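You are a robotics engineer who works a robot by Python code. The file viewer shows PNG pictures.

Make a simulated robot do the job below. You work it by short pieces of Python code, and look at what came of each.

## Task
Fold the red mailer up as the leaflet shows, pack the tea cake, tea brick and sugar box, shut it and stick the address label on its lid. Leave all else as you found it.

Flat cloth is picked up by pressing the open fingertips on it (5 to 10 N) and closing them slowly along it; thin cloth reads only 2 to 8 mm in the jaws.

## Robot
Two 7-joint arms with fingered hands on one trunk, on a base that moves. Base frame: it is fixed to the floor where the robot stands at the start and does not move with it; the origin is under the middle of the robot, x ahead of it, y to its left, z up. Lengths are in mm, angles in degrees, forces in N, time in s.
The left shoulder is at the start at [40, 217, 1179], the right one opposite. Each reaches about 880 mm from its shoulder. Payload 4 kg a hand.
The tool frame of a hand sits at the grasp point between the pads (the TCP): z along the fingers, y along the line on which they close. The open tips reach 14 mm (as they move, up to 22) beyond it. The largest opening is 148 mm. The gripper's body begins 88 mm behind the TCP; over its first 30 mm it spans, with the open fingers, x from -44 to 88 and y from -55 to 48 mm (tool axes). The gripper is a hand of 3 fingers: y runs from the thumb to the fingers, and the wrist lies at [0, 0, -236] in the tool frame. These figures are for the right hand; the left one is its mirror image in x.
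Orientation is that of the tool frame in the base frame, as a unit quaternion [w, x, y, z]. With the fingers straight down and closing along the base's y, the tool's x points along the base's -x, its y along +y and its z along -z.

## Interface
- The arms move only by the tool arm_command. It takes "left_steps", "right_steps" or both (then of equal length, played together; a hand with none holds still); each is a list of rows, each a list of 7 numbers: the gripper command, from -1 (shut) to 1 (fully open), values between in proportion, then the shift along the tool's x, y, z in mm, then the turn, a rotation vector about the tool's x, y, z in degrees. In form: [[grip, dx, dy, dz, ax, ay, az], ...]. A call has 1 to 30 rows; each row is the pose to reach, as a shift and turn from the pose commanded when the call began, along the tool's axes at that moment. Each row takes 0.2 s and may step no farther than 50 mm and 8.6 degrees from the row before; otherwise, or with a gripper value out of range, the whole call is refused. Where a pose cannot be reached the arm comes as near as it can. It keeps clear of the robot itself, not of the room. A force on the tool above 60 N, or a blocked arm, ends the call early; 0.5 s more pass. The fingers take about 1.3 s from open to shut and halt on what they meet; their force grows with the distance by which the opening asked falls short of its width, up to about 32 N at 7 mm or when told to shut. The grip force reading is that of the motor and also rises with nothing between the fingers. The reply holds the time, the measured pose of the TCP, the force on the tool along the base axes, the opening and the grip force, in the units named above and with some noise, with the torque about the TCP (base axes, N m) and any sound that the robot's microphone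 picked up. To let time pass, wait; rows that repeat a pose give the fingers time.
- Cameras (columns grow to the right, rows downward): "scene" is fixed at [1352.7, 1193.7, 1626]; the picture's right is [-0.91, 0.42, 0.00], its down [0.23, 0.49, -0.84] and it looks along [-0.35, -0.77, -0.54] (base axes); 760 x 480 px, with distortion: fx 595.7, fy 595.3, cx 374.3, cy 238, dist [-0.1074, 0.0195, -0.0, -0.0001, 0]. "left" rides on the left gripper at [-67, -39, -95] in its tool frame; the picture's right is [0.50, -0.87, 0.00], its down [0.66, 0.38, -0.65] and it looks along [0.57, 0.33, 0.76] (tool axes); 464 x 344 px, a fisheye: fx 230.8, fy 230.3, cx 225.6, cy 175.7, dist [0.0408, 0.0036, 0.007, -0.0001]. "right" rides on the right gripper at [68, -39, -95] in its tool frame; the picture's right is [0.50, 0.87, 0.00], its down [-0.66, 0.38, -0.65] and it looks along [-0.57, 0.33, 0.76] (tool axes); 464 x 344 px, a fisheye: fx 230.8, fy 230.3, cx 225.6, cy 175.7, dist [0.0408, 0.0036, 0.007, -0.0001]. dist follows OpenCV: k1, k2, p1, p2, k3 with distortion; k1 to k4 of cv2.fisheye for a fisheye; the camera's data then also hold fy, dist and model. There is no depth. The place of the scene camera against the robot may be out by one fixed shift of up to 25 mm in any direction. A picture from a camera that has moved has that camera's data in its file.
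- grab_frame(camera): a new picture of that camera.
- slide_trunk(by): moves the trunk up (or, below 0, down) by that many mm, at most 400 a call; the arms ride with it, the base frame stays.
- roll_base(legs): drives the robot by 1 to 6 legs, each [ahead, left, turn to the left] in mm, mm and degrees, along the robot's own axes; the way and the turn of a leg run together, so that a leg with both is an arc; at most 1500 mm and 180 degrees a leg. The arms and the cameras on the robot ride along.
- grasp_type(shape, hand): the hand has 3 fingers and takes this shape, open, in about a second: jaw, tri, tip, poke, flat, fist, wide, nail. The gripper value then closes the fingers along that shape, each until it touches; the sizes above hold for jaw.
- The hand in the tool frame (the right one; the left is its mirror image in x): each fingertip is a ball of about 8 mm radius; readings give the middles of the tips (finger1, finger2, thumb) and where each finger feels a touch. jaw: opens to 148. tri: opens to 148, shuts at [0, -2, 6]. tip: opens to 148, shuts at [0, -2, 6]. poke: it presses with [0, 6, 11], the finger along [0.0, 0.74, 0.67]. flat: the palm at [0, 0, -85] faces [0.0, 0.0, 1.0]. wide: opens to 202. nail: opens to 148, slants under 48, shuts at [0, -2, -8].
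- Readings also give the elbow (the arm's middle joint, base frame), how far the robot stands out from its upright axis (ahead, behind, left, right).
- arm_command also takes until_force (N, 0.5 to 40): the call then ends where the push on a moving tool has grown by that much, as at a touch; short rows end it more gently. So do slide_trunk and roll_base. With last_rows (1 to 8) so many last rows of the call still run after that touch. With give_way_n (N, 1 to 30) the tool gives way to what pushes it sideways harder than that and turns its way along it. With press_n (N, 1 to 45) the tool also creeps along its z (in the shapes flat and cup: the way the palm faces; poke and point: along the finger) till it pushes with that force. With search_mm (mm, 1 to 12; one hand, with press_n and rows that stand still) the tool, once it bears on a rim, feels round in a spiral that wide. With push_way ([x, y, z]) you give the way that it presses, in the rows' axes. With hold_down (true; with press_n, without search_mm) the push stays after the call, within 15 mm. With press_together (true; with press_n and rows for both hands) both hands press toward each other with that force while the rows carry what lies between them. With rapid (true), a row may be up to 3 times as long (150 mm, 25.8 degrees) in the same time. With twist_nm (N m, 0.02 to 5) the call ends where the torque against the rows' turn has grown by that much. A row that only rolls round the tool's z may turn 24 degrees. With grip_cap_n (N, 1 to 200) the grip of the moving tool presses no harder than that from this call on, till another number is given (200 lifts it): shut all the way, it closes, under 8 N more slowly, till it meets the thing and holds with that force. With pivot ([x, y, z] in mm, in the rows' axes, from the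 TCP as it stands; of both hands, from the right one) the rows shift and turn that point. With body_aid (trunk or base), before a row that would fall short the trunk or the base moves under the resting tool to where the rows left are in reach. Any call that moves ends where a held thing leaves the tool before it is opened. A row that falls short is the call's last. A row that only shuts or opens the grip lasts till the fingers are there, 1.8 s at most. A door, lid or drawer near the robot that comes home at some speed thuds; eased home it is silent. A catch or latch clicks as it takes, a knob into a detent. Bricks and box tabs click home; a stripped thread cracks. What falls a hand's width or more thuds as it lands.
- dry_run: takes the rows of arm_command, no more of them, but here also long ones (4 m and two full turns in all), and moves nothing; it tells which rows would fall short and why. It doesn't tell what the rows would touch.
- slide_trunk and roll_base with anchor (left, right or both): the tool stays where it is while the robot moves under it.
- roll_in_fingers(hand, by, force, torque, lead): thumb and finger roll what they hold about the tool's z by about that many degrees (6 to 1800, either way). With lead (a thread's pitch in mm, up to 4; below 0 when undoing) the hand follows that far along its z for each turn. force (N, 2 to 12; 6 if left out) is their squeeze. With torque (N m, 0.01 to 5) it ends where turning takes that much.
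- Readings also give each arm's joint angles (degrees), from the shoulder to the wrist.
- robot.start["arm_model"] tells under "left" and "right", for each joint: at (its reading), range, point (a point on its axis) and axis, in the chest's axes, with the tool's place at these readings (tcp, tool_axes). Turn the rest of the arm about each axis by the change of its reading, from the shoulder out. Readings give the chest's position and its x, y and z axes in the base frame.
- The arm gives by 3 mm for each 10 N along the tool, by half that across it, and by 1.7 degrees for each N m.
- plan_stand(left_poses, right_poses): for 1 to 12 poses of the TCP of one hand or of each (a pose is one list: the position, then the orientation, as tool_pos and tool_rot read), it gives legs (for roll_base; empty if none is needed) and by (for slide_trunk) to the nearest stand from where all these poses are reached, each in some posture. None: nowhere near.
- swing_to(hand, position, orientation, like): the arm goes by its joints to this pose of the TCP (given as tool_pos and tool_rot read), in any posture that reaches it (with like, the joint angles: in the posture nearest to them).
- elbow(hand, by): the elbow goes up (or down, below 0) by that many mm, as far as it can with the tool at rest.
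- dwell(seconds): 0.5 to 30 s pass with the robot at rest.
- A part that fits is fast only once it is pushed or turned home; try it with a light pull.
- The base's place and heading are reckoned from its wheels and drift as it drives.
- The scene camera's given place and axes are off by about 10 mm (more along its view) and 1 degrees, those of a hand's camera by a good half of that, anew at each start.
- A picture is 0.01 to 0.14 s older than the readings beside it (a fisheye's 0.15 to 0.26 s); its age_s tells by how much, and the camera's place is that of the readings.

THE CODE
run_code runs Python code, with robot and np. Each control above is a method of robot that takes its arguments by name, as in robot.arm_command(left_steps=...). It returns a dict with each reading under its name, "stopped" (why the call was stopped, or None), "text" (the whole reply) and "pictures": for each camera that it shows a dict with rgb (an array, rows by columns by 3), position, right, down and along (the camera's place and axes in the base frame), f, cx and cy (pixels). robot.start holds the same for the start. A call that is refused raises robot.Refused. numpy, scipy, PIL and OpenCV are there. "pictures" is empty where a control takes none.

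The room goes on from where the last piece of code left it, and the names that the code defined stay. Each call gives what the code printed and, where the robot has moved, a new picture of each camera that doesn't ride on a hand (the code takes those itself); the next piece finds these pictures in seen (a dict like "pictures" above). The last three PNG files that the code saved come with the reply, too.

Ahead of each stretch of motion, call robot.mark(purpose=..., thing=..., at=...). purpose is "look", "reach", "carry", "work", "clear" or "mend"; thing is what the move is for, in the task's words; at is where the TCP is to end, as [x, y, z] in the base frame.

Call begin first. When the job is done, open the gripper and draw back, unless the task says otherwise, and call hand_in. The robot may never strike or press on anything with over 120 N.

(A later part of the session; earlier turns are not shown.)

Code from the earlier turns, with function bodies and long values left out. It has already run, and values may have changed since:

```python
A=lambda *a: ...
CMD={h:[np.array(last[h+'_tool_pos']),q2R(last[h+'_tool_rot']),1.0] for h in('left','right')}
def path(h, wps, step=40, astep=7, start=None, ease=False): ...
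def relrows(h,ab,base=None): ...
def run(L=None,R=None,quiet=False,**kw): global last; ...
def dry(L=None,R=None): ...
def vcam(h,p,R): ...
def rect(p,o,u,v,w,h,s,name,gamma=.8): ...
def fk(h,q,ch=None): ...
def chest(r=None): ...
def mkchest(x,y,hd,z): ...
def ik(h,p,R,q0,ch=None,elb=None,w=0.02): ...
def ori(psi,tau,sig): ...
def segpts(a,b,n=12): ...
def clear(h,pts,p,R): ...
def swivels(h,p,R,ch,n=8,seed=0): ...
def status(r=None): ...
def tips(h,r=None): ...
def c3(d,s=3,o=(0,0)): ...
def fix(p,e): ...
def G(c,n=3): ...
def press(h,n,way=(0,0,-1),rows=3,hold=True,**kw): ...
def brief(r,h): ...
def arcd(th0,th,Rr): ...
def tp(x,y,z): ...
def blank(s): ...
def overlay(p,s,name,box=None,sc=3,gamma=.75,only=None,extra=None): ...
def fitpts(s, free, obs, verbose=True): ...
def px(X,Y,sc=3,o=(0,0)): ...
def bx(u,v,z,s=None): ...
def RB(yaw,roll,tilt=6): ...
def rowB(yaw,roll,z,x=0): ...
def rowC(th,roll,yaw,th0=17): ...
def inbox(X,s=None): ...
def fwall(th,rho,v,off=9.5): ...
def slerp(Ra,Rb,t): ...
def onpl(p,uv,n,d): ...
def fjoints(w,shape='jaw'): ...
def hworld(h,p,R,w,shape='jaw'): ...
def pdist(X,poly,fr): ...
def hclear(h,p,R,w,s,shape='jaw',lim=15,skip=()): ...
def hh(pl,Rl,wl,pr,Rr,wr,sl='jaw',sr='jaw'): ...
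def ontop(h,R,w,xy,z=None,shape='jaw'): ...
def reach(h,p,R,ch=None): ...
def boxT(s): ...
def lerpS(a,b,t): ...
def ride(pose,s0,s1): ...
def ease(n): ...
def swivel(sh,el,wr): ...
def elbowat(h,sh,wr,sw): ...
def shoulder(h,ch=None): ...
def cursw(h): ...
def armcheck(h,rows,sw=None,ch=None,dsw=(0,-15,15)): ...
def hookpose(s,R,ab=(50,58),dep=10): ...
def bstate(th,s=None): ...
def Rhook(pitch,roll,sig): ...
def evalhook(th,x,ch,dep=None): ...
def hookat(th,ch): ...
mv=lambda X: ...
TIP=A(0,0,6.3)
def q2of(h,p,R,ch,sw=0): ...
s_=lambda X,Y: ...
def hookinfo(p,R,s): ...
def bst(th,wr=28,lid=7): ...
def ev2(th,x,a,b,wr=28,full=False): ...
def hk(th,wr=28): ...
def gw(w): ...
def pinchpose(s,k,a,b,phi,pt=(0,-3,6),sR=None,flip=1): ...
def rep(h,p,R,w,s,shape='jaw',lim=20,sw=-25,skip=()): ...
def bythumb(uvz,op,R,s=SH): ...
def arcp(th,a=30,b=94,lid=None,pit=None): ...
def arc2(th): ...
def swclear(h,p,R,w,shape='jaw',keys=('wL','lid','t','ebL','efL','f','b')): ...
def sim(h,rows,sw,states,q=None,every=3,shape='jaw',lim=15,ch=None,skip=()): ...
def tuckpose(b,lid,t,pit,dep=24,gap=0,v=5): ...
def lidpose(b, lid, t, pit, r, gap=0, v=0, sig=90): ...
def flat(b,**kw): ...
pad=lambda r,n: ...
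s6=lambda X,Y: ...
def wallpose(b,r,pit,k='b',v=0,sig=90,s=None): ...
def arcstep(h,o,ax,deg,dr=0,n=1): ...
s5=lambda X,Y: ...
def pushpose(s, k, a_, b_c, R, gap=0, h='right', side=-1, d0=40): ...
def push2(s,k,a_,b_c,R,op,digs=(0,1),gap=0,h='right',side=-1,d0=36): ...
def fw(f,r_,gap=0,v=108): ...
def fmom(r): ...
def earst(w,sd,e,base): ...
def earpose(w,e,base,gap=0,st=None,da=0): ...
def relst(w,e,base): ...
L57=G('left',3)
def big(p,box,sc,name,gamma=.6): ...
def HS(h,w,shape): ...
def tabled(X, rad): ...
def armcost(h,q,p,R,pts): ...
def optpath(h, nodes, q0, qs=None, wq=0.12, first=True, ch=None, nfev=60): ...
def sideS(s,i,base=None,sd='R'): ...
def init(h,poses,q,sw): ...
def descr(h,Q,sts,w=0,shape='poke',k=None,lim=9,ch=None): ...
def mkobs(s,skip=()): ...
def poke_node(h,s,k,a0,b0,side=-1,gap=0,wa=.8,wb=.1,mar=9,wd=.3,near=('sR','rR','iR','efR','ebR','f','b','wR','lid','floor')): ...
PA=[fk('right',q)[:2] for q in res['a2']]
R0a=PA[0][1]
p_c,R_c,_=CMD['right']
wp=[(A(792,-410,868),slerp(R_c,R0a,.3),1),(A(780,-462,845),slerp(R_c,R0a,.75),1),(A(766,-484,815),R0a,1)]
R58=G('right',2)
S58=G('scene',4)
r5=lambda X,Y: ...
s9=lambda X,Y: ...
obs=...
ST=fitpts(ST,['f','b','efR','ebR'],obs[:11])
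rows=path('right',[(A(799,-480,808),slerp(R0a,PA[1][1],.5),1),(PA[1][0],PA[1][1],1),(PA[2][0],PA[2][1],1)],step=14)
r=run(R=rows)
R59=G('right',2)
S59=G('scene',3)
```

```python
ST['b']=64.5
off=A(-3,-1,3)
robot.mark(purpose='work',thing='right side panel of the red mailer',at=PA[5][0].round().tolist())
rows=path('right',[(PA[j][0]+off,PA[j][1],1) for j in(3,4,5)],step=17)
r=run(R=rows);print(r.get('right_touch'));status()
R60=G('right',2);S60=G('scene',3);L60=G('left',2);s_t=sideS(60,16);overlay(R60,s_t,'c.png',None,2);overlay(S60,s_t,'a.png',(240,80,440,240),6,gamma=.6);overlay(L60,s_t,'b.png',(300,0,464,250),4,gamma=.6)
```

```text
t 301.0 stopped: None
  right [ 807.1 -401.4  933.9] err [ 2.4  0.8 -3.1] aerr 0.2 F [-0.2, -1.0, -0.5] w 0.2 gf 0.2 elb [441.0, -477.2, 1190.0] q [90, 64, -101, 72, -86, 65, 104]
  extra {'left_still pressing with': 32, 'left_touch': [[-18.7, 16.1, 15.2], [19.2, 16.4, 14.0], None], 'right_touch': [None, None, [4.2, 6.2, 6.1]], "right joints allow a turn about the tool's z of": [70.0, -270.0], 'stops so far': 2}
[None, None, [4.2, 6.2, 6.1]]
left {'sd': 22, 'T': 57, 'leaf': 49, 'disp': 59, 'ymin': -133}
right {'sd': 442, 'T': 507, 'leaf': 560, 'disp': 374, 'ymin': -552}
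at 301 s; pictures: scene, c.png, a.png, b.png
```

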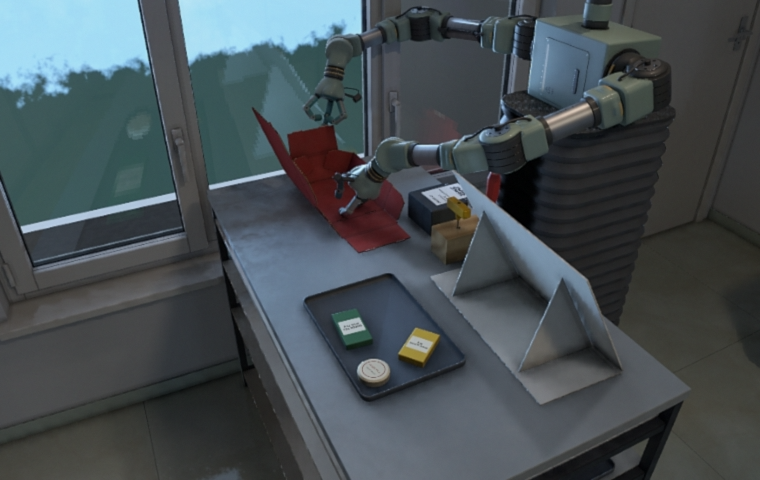

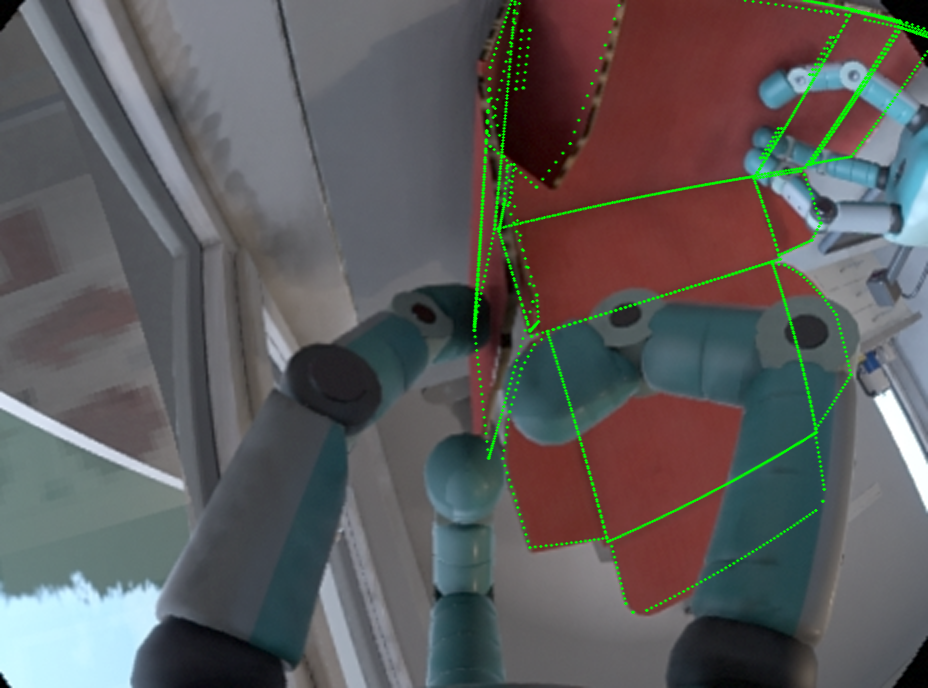

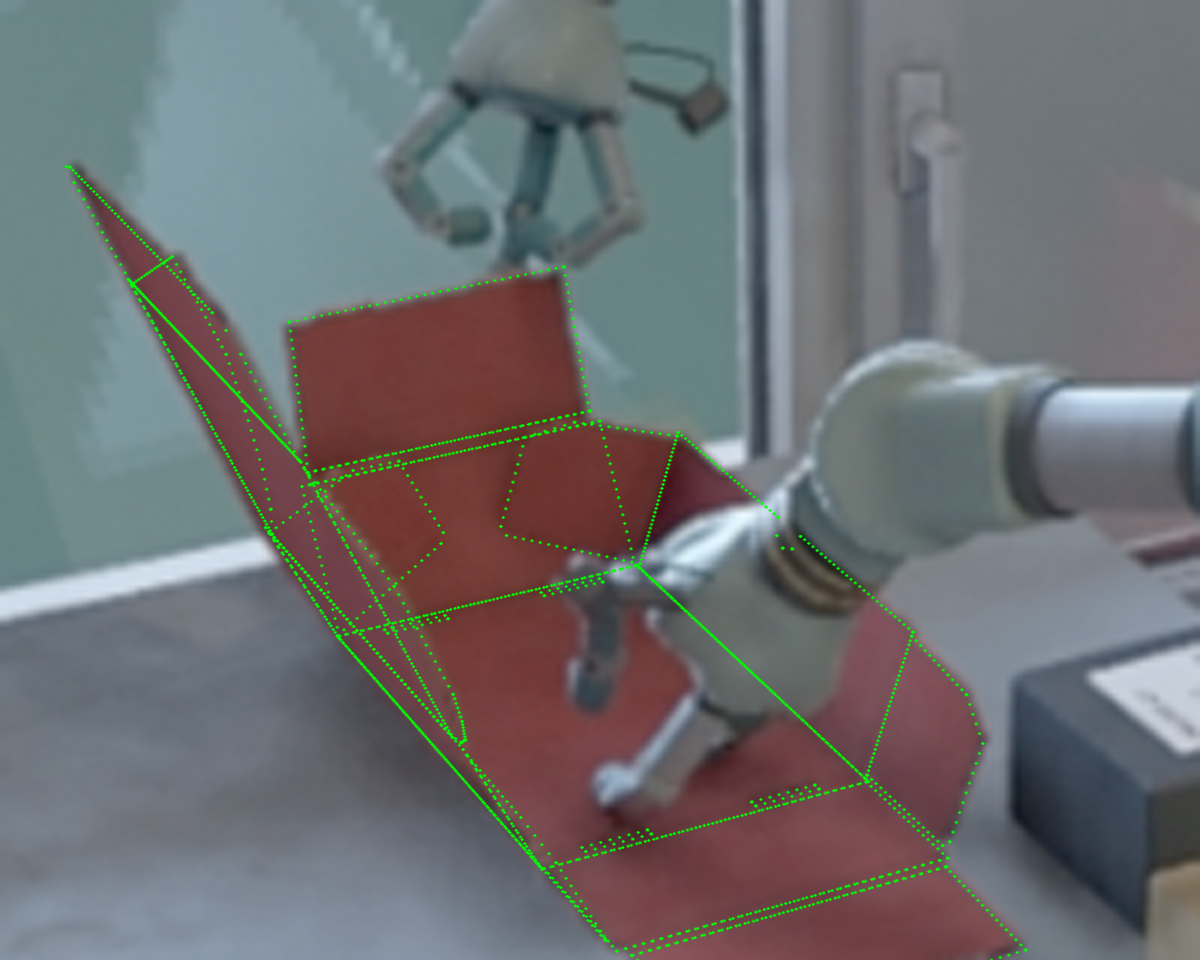

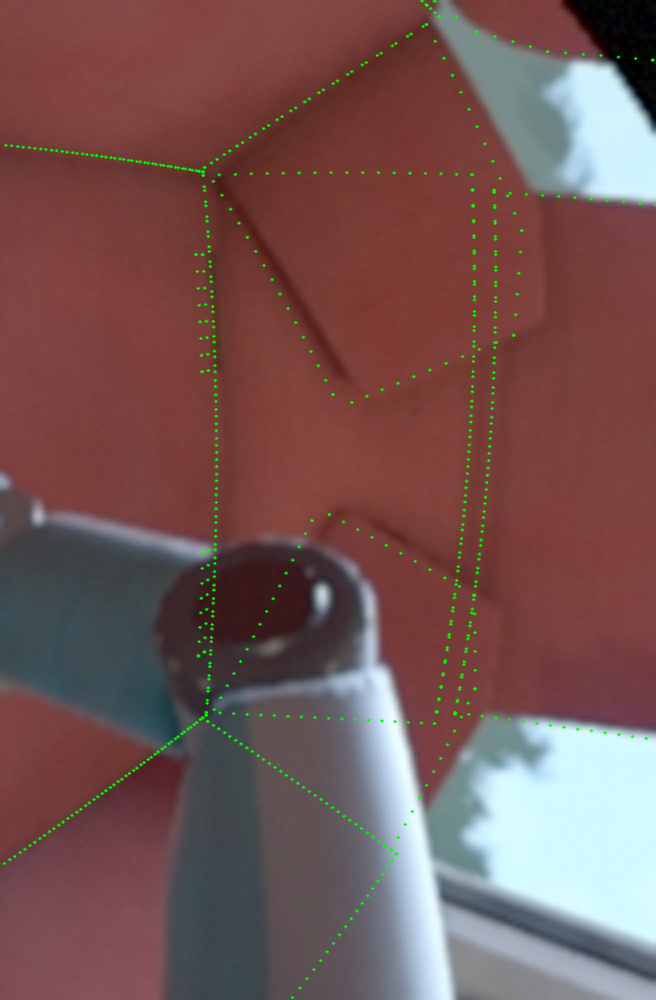

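```python
robot.mark(purpose='work',thing='right side panel of the red mailer',at=PA[9][0].round().tolist())
rows=path('right',[(PA[j][0]+off,PA[j][1],1) for j in(6,7,8,9)],step=17)
r=run(R=rows+rows[-1:]*2);print(r.get('right_touch'));status()
R61=G('right',2);S61=G('scene',3);L61=G('left',2);s_t=sideS(94,55);overlay(R61,s_t,'c.png',None,2);overlay(S61,s_t,'a.png',(240,80,440,240),6,gamma=.6);overlay(L61,s_t,'b.png',(300,0,464,250),4,gamma=.6)
```

```text
t 303.9 stopped: None
  right [ 803.3 -283.   929.1] err [ 3.7  0.7 -1.5] aerr 0.1 F [0.1, -2.5, 2.2] w 0.2 gf 0.2 elb [496.0, -440.7, 1203.2] q [93, 53, -105, 79, -91, 72, 105]
  extra {'left_mean force': [-0.73, -3.94, 32.21], 'left_still pressing with': 32, 'left_touch': [[-19.0, 16.3, 15.1], [18.6, 15.7, 15.0], None], 'right_mean force': [0.58, -1.85, 0.91], 'right_touch': [None, None, [5.4, 1.7, 13.8]], "right joints allow a turn about the tool's z of": [60.0, -270.0], 'stops so far': 2}
[None, None, [5.4, 1.7, 13.8]]
left {'sd': 24, 'T': 59, 'leaf': 51, 'disp': 59, 'ymin': -132}
right {'sd': 443, 'T': 397, 'leaf': 484, 'disp': 273, 'ymin': -513}
at 304 s; pictures: scene, c.png, a.png, b.png
```

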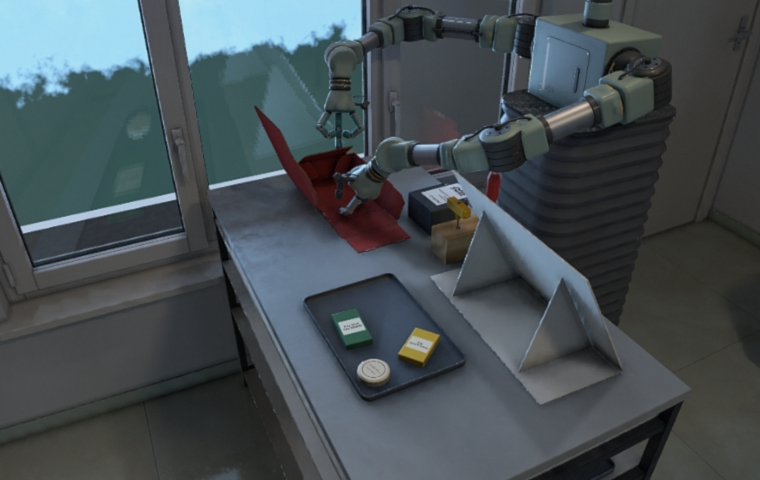

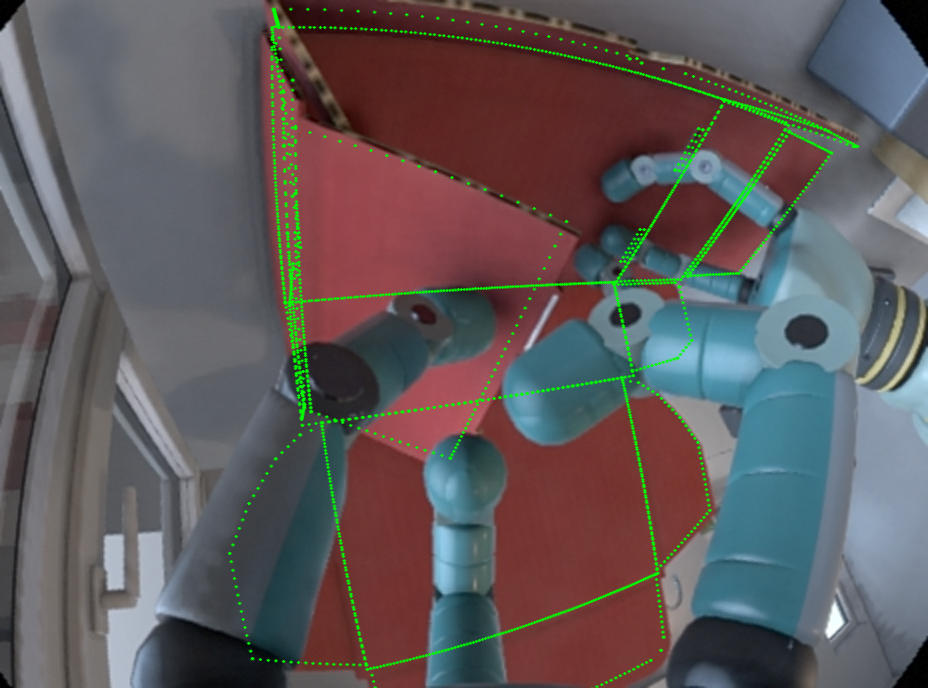

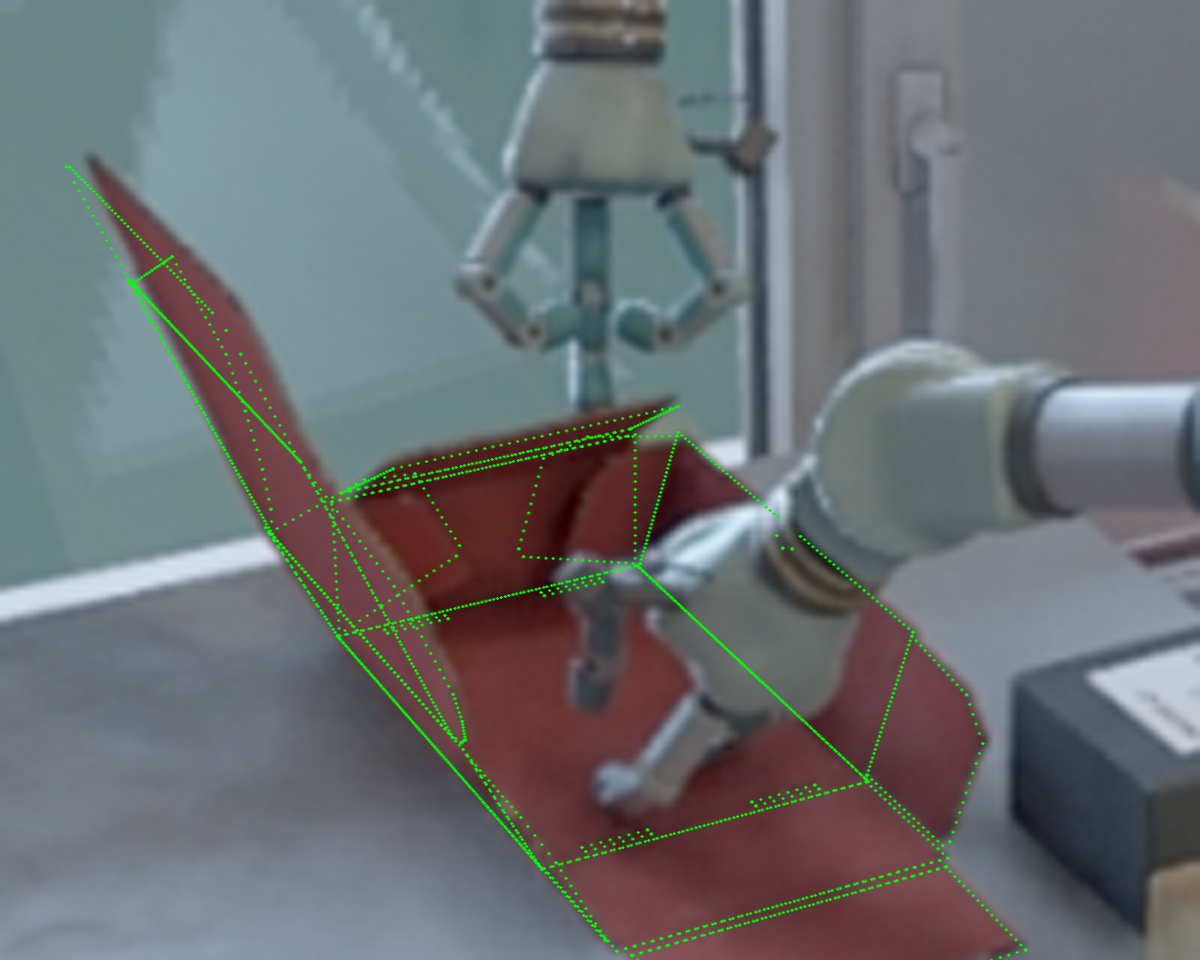

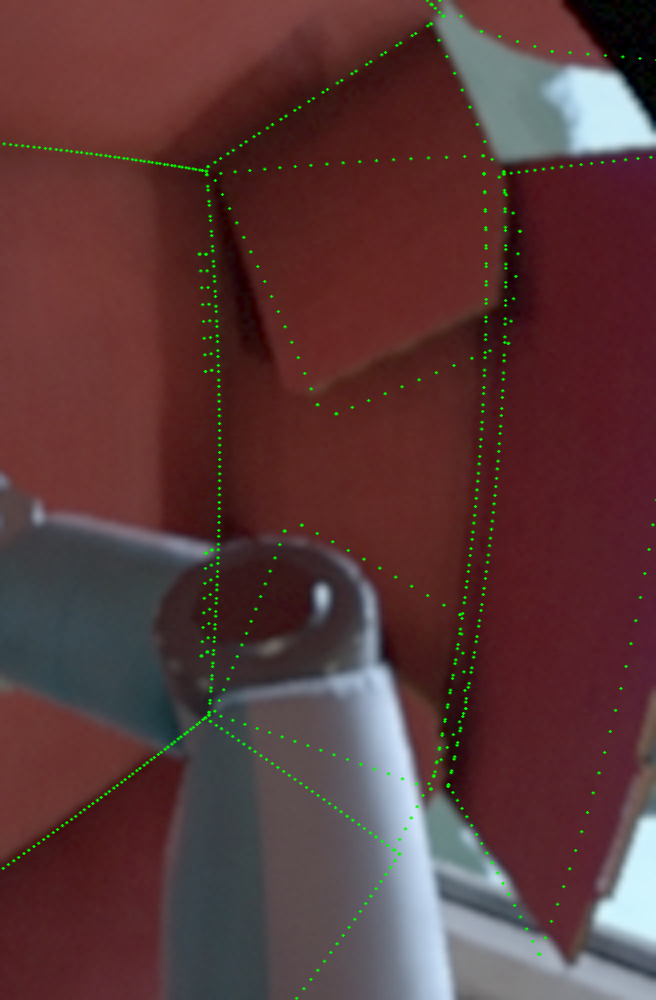

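```python
l4=lambda X,Y:px(X,Y,4,(300,0));s6b=lambda X,Y:px(X,Y,6,(240,80))
big(R61,(110,0,330,130),5,'c.png');big(S61,(280,135,380,205),11,'a.png');big(L61,(300,0,464,250),4,'b.png',.5)
obs=[(R61,'iR',1,px(582,236,2)),(R61,'iR',0,px(297,118,2)),(R61,'sR',1,px(262,35,2)),(L61,'iR',1,l4(572,962)),(L61,'iR',0,l4(447,790)),(L61,'ebR',3,l4(500,302)),(L61,'ebR',2,l4(300,394)),(S61,'t',1,s6b(90,155)),(R61,'efR',('e',4),px(345,128,2)),(R61,'efR',('e',4),px(305,60,2))]
t=fitpts(dict(s_t,efR=120,ebR=110),['sR','iR','b','ebR','efR'],obs)
```

```text
{'sR': 94.7, 'iR': 48.8, 'b': 62.6, 'ebR': 113.9, 'efR': 121.8} res [-8.3  0.3  0.4  5.  12.3 34.8 -0.9 -1.6  0.1 -1.1 -4.2  1.4 -0.2  0.6 -5.7  6.5 -0.1  0.3]
at 304 s; pictures: c.png, a.png, b.png
```

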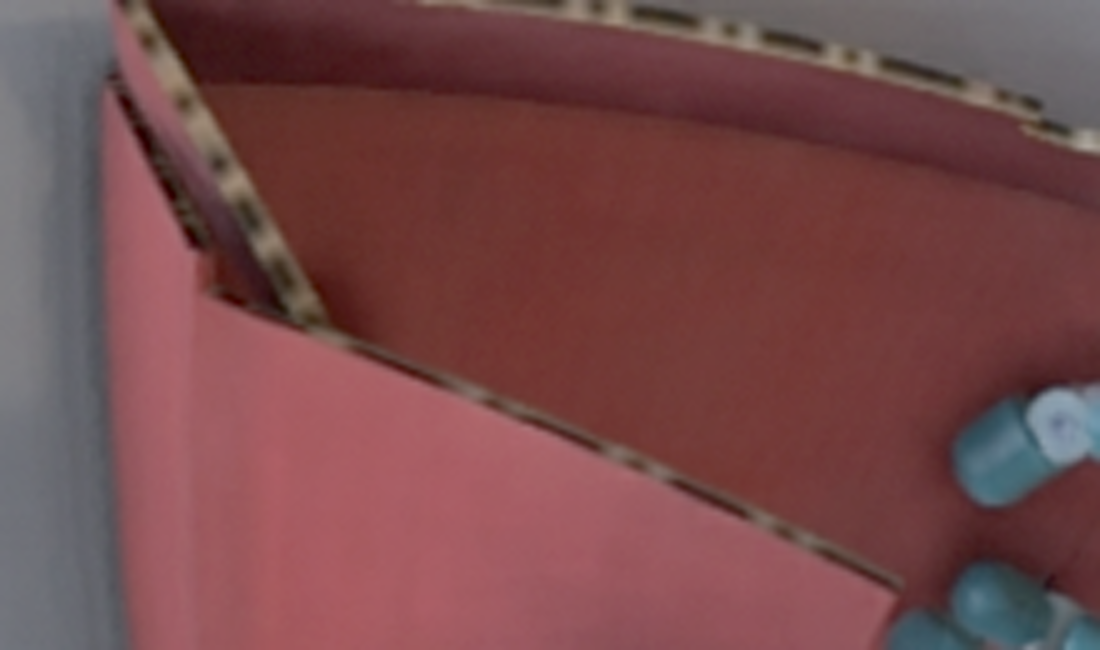

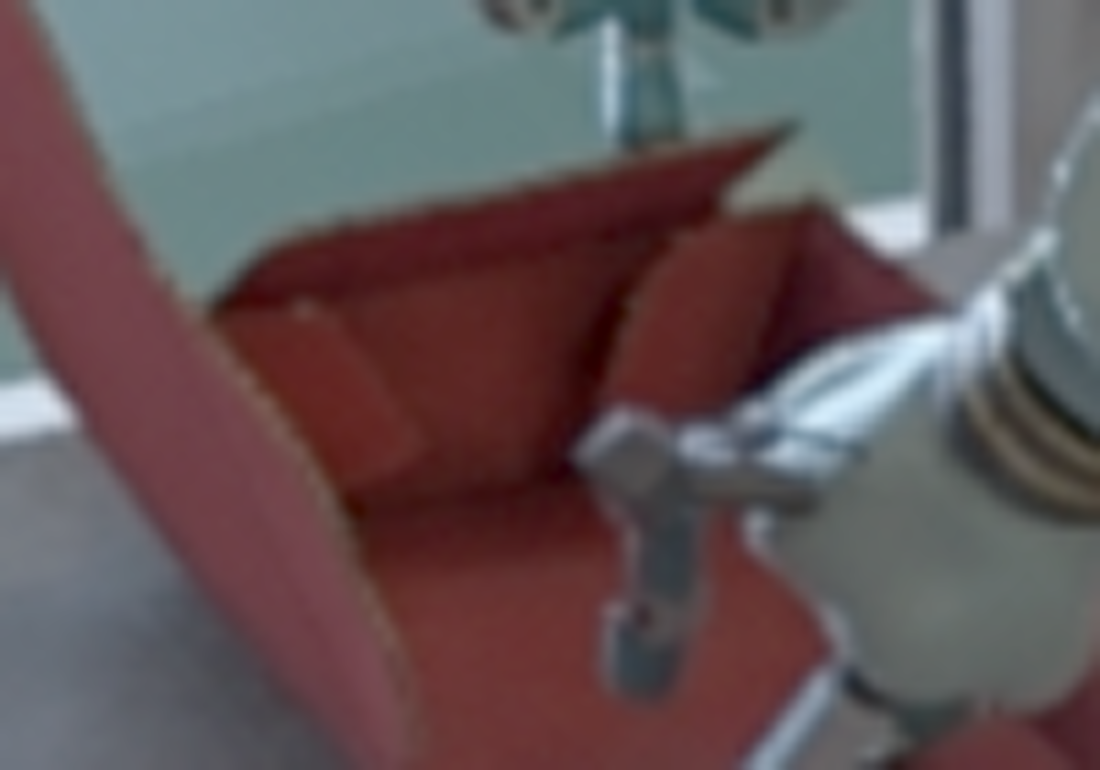

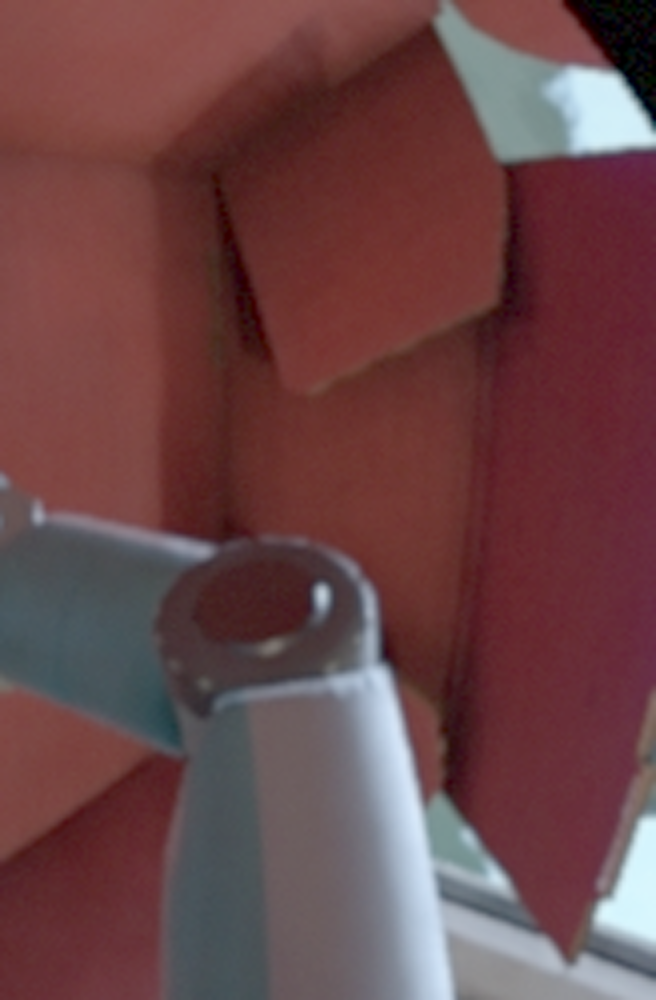

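```python
robot.mark(purpose='work',thing='right inner panel of the red mailer',at=PA[11][0].round().tolist())
rows=path('right',[(PA[10][0]+off+A(0,-2,0),PA[10][1],1),(PA[11][0]+off+A(0,-4,0),PA[11][1],1)],step=7)
r=run(R=rows+rows[-1:]*2,until_force=5);print(r.get('right_touch'));status()
R62=G('right',2);S62=G('scene',3);L62=G('left',2);s_t=dict(sideS(90,95),b=67);overlay(R62,s_t,'c.png',None,2);overlay(S62,s_t,'a.png',(240,80,440,240),6,gamma=.6);overlay(L62,s_t,'b.png',(300,0,464,250),4,gamma=.5)
```

```text
t 305.9 stopped: stopped in row 6 (right hand): the force on the tool changed by as much as was asked; the commanded pose now lies on the row's line, as far along as the tool got
  right [ 801.8 -274.4  908.6] err [ 2.9  3.1 15.1] aerr 4.0 F [0.0, 1.1, 4.5] w 0.2 gf 0.1 elb [510.2, -425.9, 1201.8] q [93, 50, -107, 78, -95, 72, 105]
  extra {'left_still pressing with': 32, 'left_touch': [[-19.3, 15.9, 15.3], [18.5, 16.3, 14.9], None], 'right_touch': [None, None, [5.4, -1.8, 15.7]], "right joints allow a turn about the tool's z of": [70.0, -270.0], 'stops so far': 2, 'stopped in row 6 (right hand)': "the force on the tool changed by as much as was asked; the commanded pose now lies on the row's line, as far along as the tool got"}
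[None, None, [5.4, -1.8, 15.7]]
left {'sd': 24, 'T': 59, 'leaf': 51, 'disp': 59, 'ymin': -132}
right {'sd': 439, 'T': 380, 'leaf': 469, 'disp': 252, 'ymin': -499}
at 306 s; pictures: scene, c.png, a.png, b.png
```

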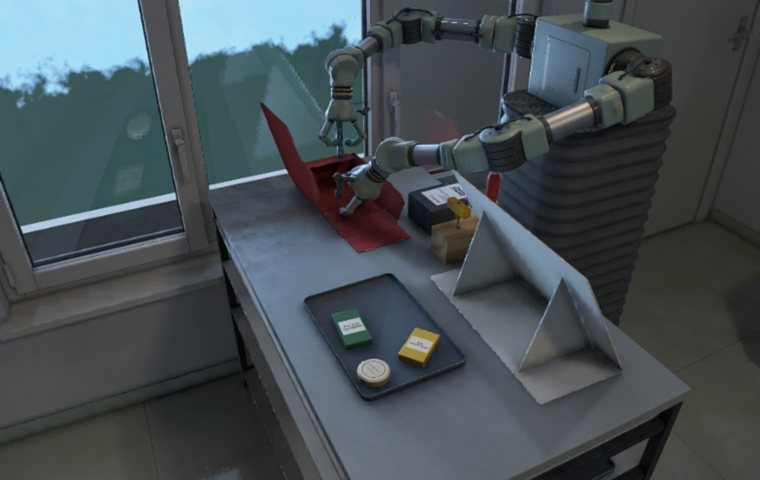

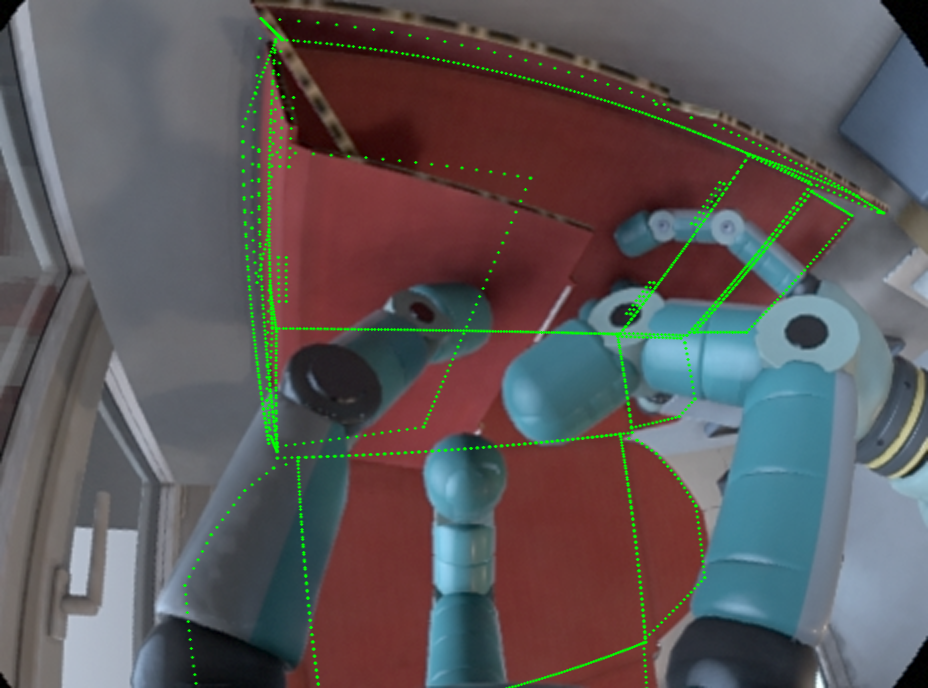

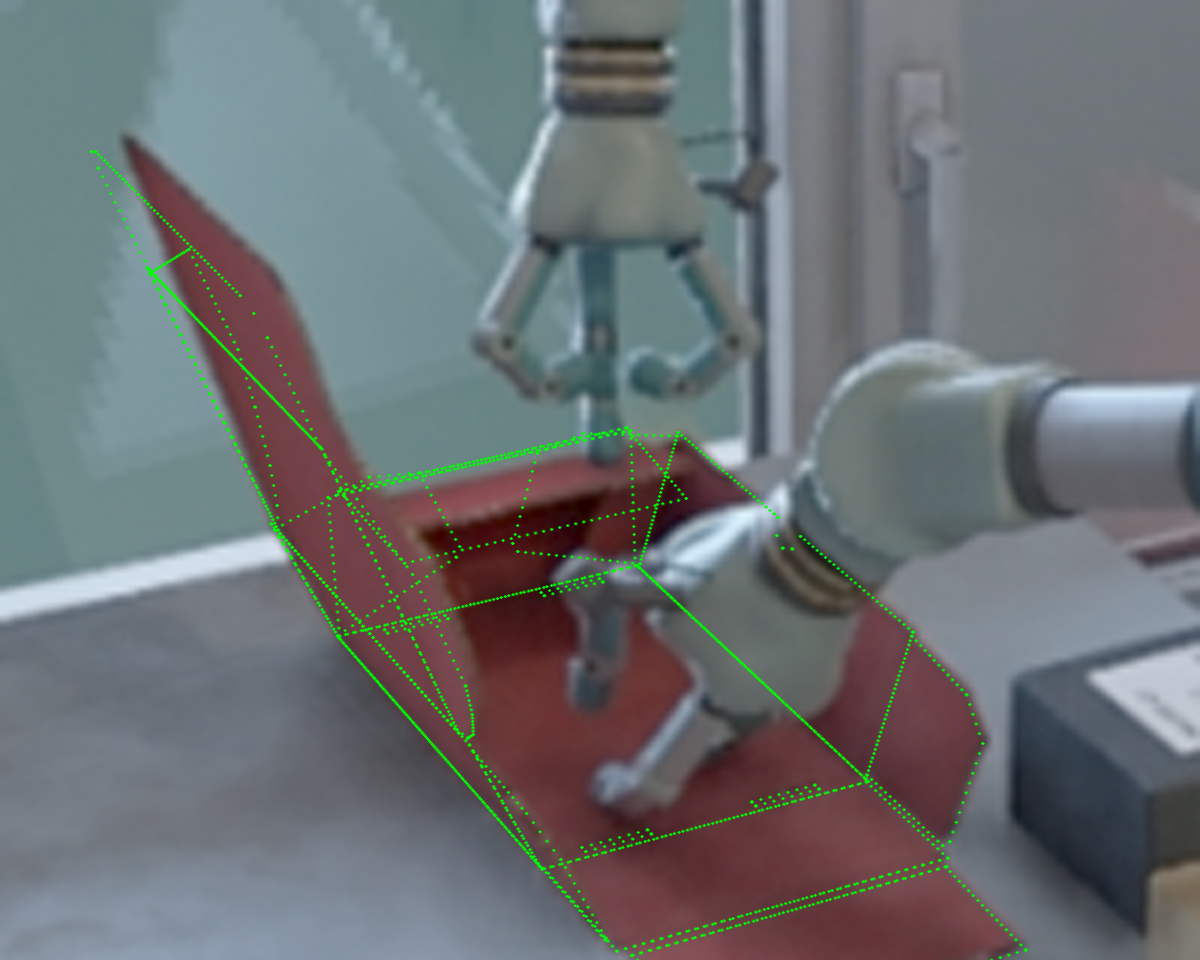

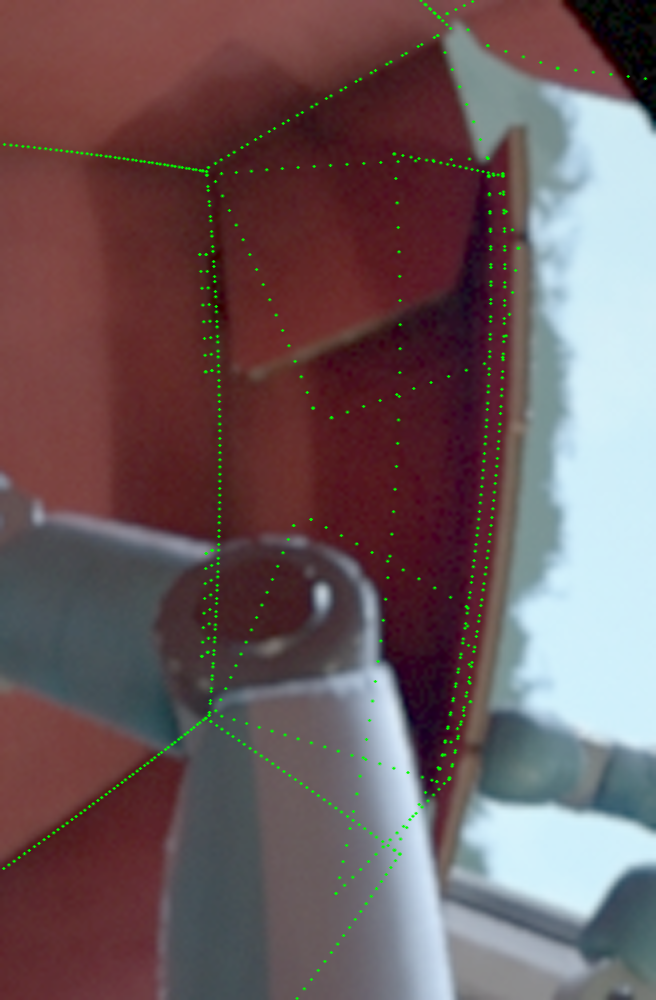

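```python
big(R62,(110,0,330,130),5,'c.png');big(S62,(280,135,380,205),11,'a.png',.5);big(L62,(300,0,464,250),4,'b.png',.45)
obs=[(R62,'iR',1,px(595,231,2)),(R62,'iR',0,px(300,147,2)),(L62,'iR',2,l4(515,127)),(L62,'ebR',3,l4(455,292)),(L62,'ebR',2,l4(248,376)),(S62,'t',1,s6b(125,135)),(R62,'efR',('e',4),px(352,153,2)),(R62,'efR',('e',4),px(300,70,2)),(R62,'efR',5,px(256,5,2)),(L62,'lid',0,l4(455,20))]
t=fitpts(dict(s_t,efR=125,ebR=125,sR=100,iR=68),['sR','iR','b','ebR','efR','f','lid'],obs)
Pn,F=blank(t);o,a,b,n=F['iR']
for k in('efR','ebR'): print(k,((Pn[k]-o)@n).round(1),((Pn[k]-o)@a).round(1),inbox(Pn[k],t)[3:6].round())
T=tips('right')[2];print(T,(T-o)@a,(T-o)@n)
```

```text
{'sR': 98.8, 'iR': 68.3, 'b': 66.4, 'ebR': 126.8, 'efR': 126.2, 'f': 68.7, 'lid': 8.6} res [-3.5 -1.   2.7  2.6  0.9  3.6 -3.3  0.7 -0.1  0.3  0.5  2.9  0.2 -0.7  3.5  0.3 -4.5 -1.5]
efR [71.8 61.1 56.8 13.2  4.8  8.7] [-29.8  15.1  18.5  28.4  17.  -15.4] [[ -45.  -77.  874.]
 [ -66.  -90.  880.]
 [-107. -120.  869.]]
ebR [71.8 59.3 55.  12.1  4.4  9.8] [-29.8  16.   19.5  29.3  17.5 -15.6] [[  48.  -76.  875.]
 [  70.  -89.  880.]
 [ 110. -120.  868.]]
[ 802.5 -274.8  901.6] 48.43038736433041 -10.357993541231156
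at 306 s; pictures: c.png, a.png, b.png
```

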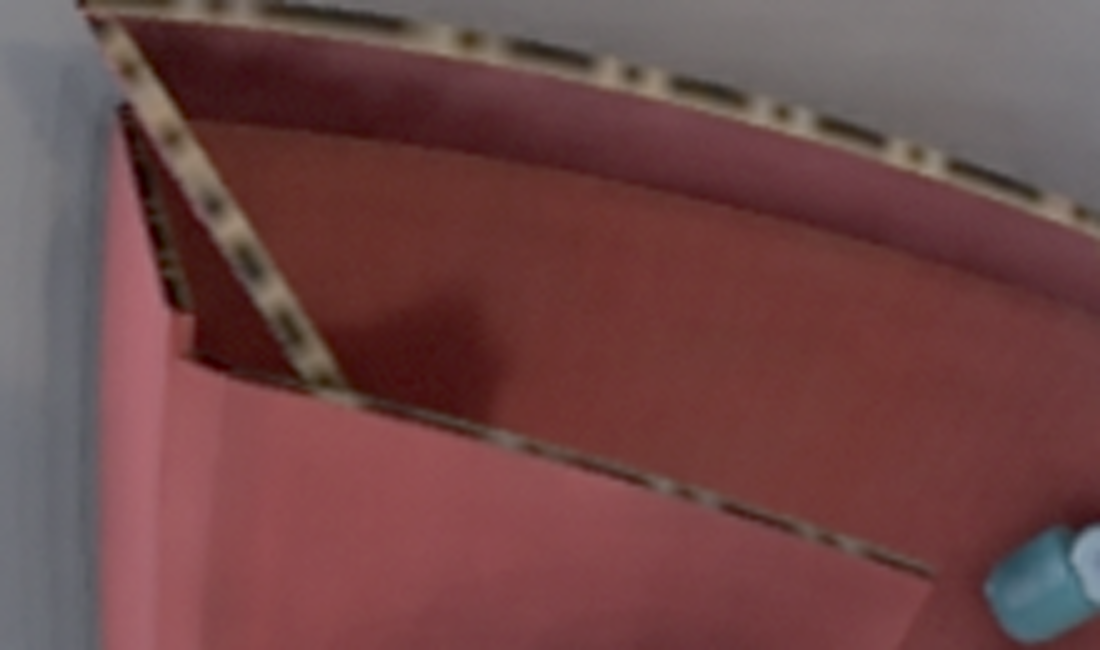

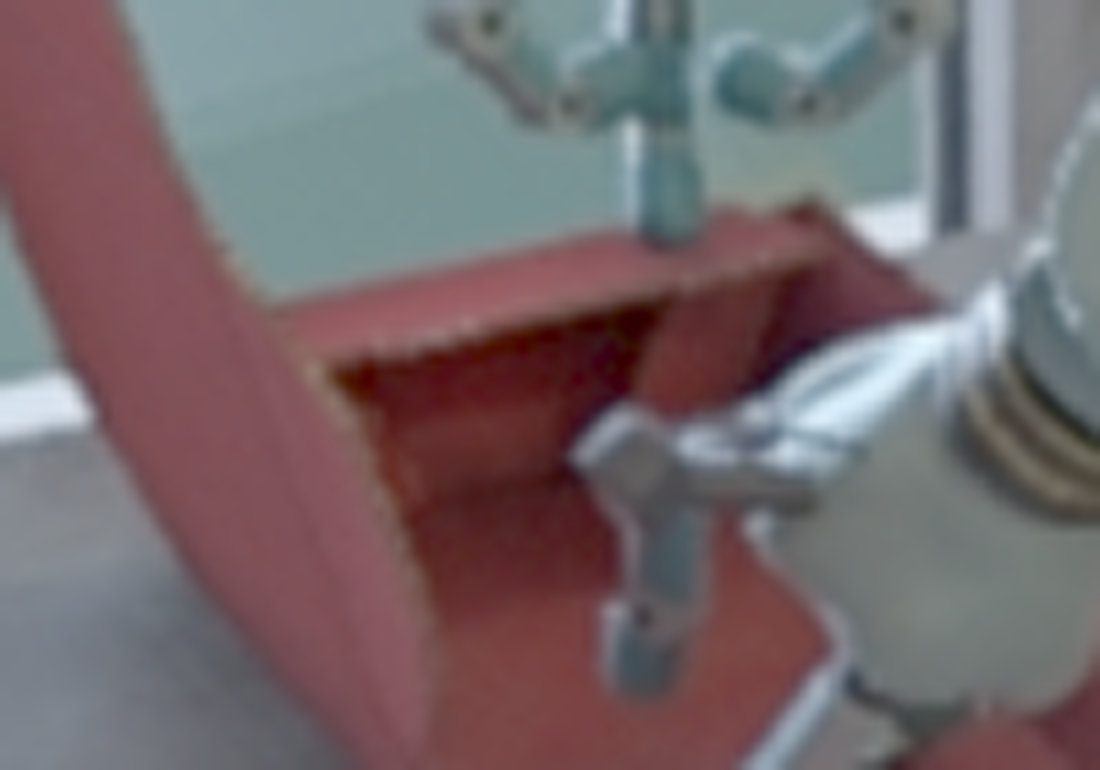

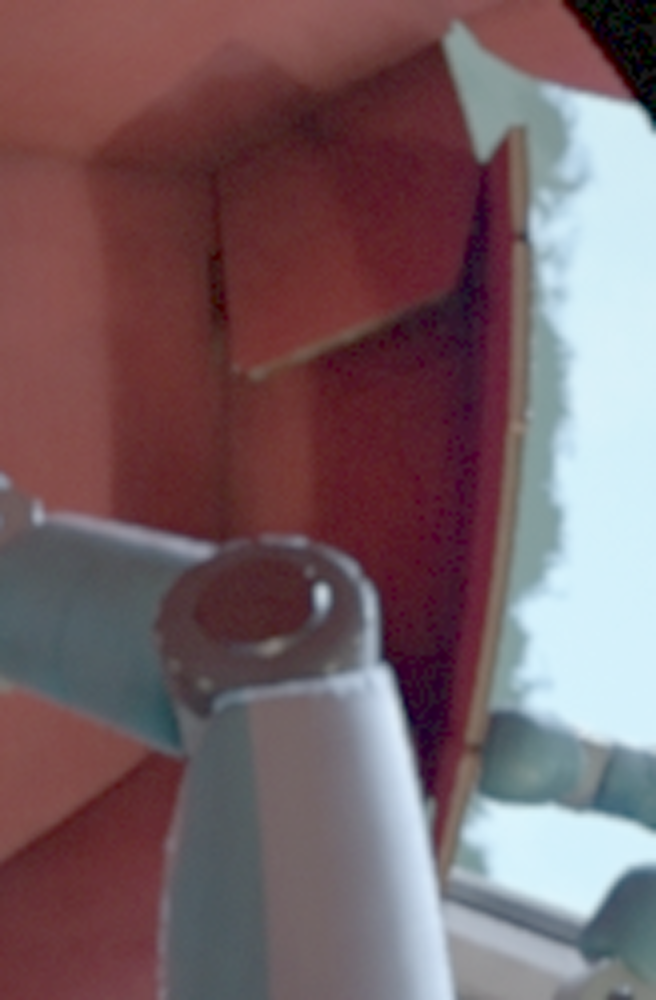

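```python
ST.update(f=70,b=65)
def tipat(s,i,a_,b_=-40,base=None,sd='R'):
    o,a,b,n=blank(sideS(s,i,base,sd))[1]['i'+sd];return o+a*a_+b*b_-n*10.2
p_c,R_c,_=CMD['right'];Tn=p_c+R_c@TIP;print(Tn,tipat(98.8,68.3,48))
wp=[]
for s_,i_,a_ in((95,64,48),(90,66,48),(84,74,48),(79,83,47),(75,90,46)):
    T=tipat(s_,i_,a_)+A(-2,0,2);print(T.round());wp.append((T-R_c@TIP,R_c,1))
robot.mark(purpose='work',thing='right inner panel of the red mailer',at=wp[-1][0].round().tolist())
rows=path('right',wp,step=6)
r=run(R=rows+rows[-1:]*3);print(r.get('right_touch'))
R63=G('right',2);S63=G('scene',3);L63=G('left',2);s_t=dict(sideS(75,90),efR=90,ebR=90);overlay(R63,s_t,'c.png',None,2);overlay(S63,s_t,'a.png',(240,80,440,240),6,gamma=.6);overlay(L63,s_t,'b.png',(300,0,464,250),4,gamma=.5)
```

```text
[ 802.8 -272.8  902.6] [ 803.3 -275.2  901.4]
[ 802. -284.  910.]
[ 802. -292.  913.]
[ 803. -299.  911.]
[ 803. -305.  907.]
[ 803. -310.  904.]
t 308.9 stopped: None
  right [ 802.4 -312.1  911. ] err [ 0.1 -0.7  1.4] aerr 0.1 F [0.1, 0.2, 2.7] w 0.2 gf 0.1 elb [500.3, -434.5, 1202.1] q [92, 52, -107, 74, -93, 74, 98]
  extra {'left_mean force': [0.37, -3.54, 32.62], 'left_still pressing with': 32, 'left_touch': [[-19.9, 15.9, 15.2], [18.5, 15.5, 14.8], None], 'right_mean force': [-0.01, -0.52, 3.31], 'right_touch': [None, None, [4.9, 0.4, 14.7]], "right joints allow a turn about the tool's z of": [70.0, -270.0], 'stops so far': 2}
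[None, None, [4.9, 0.4, 14.7]]
at 309 s; pictures: scene, c.png, a.png, b.png
```

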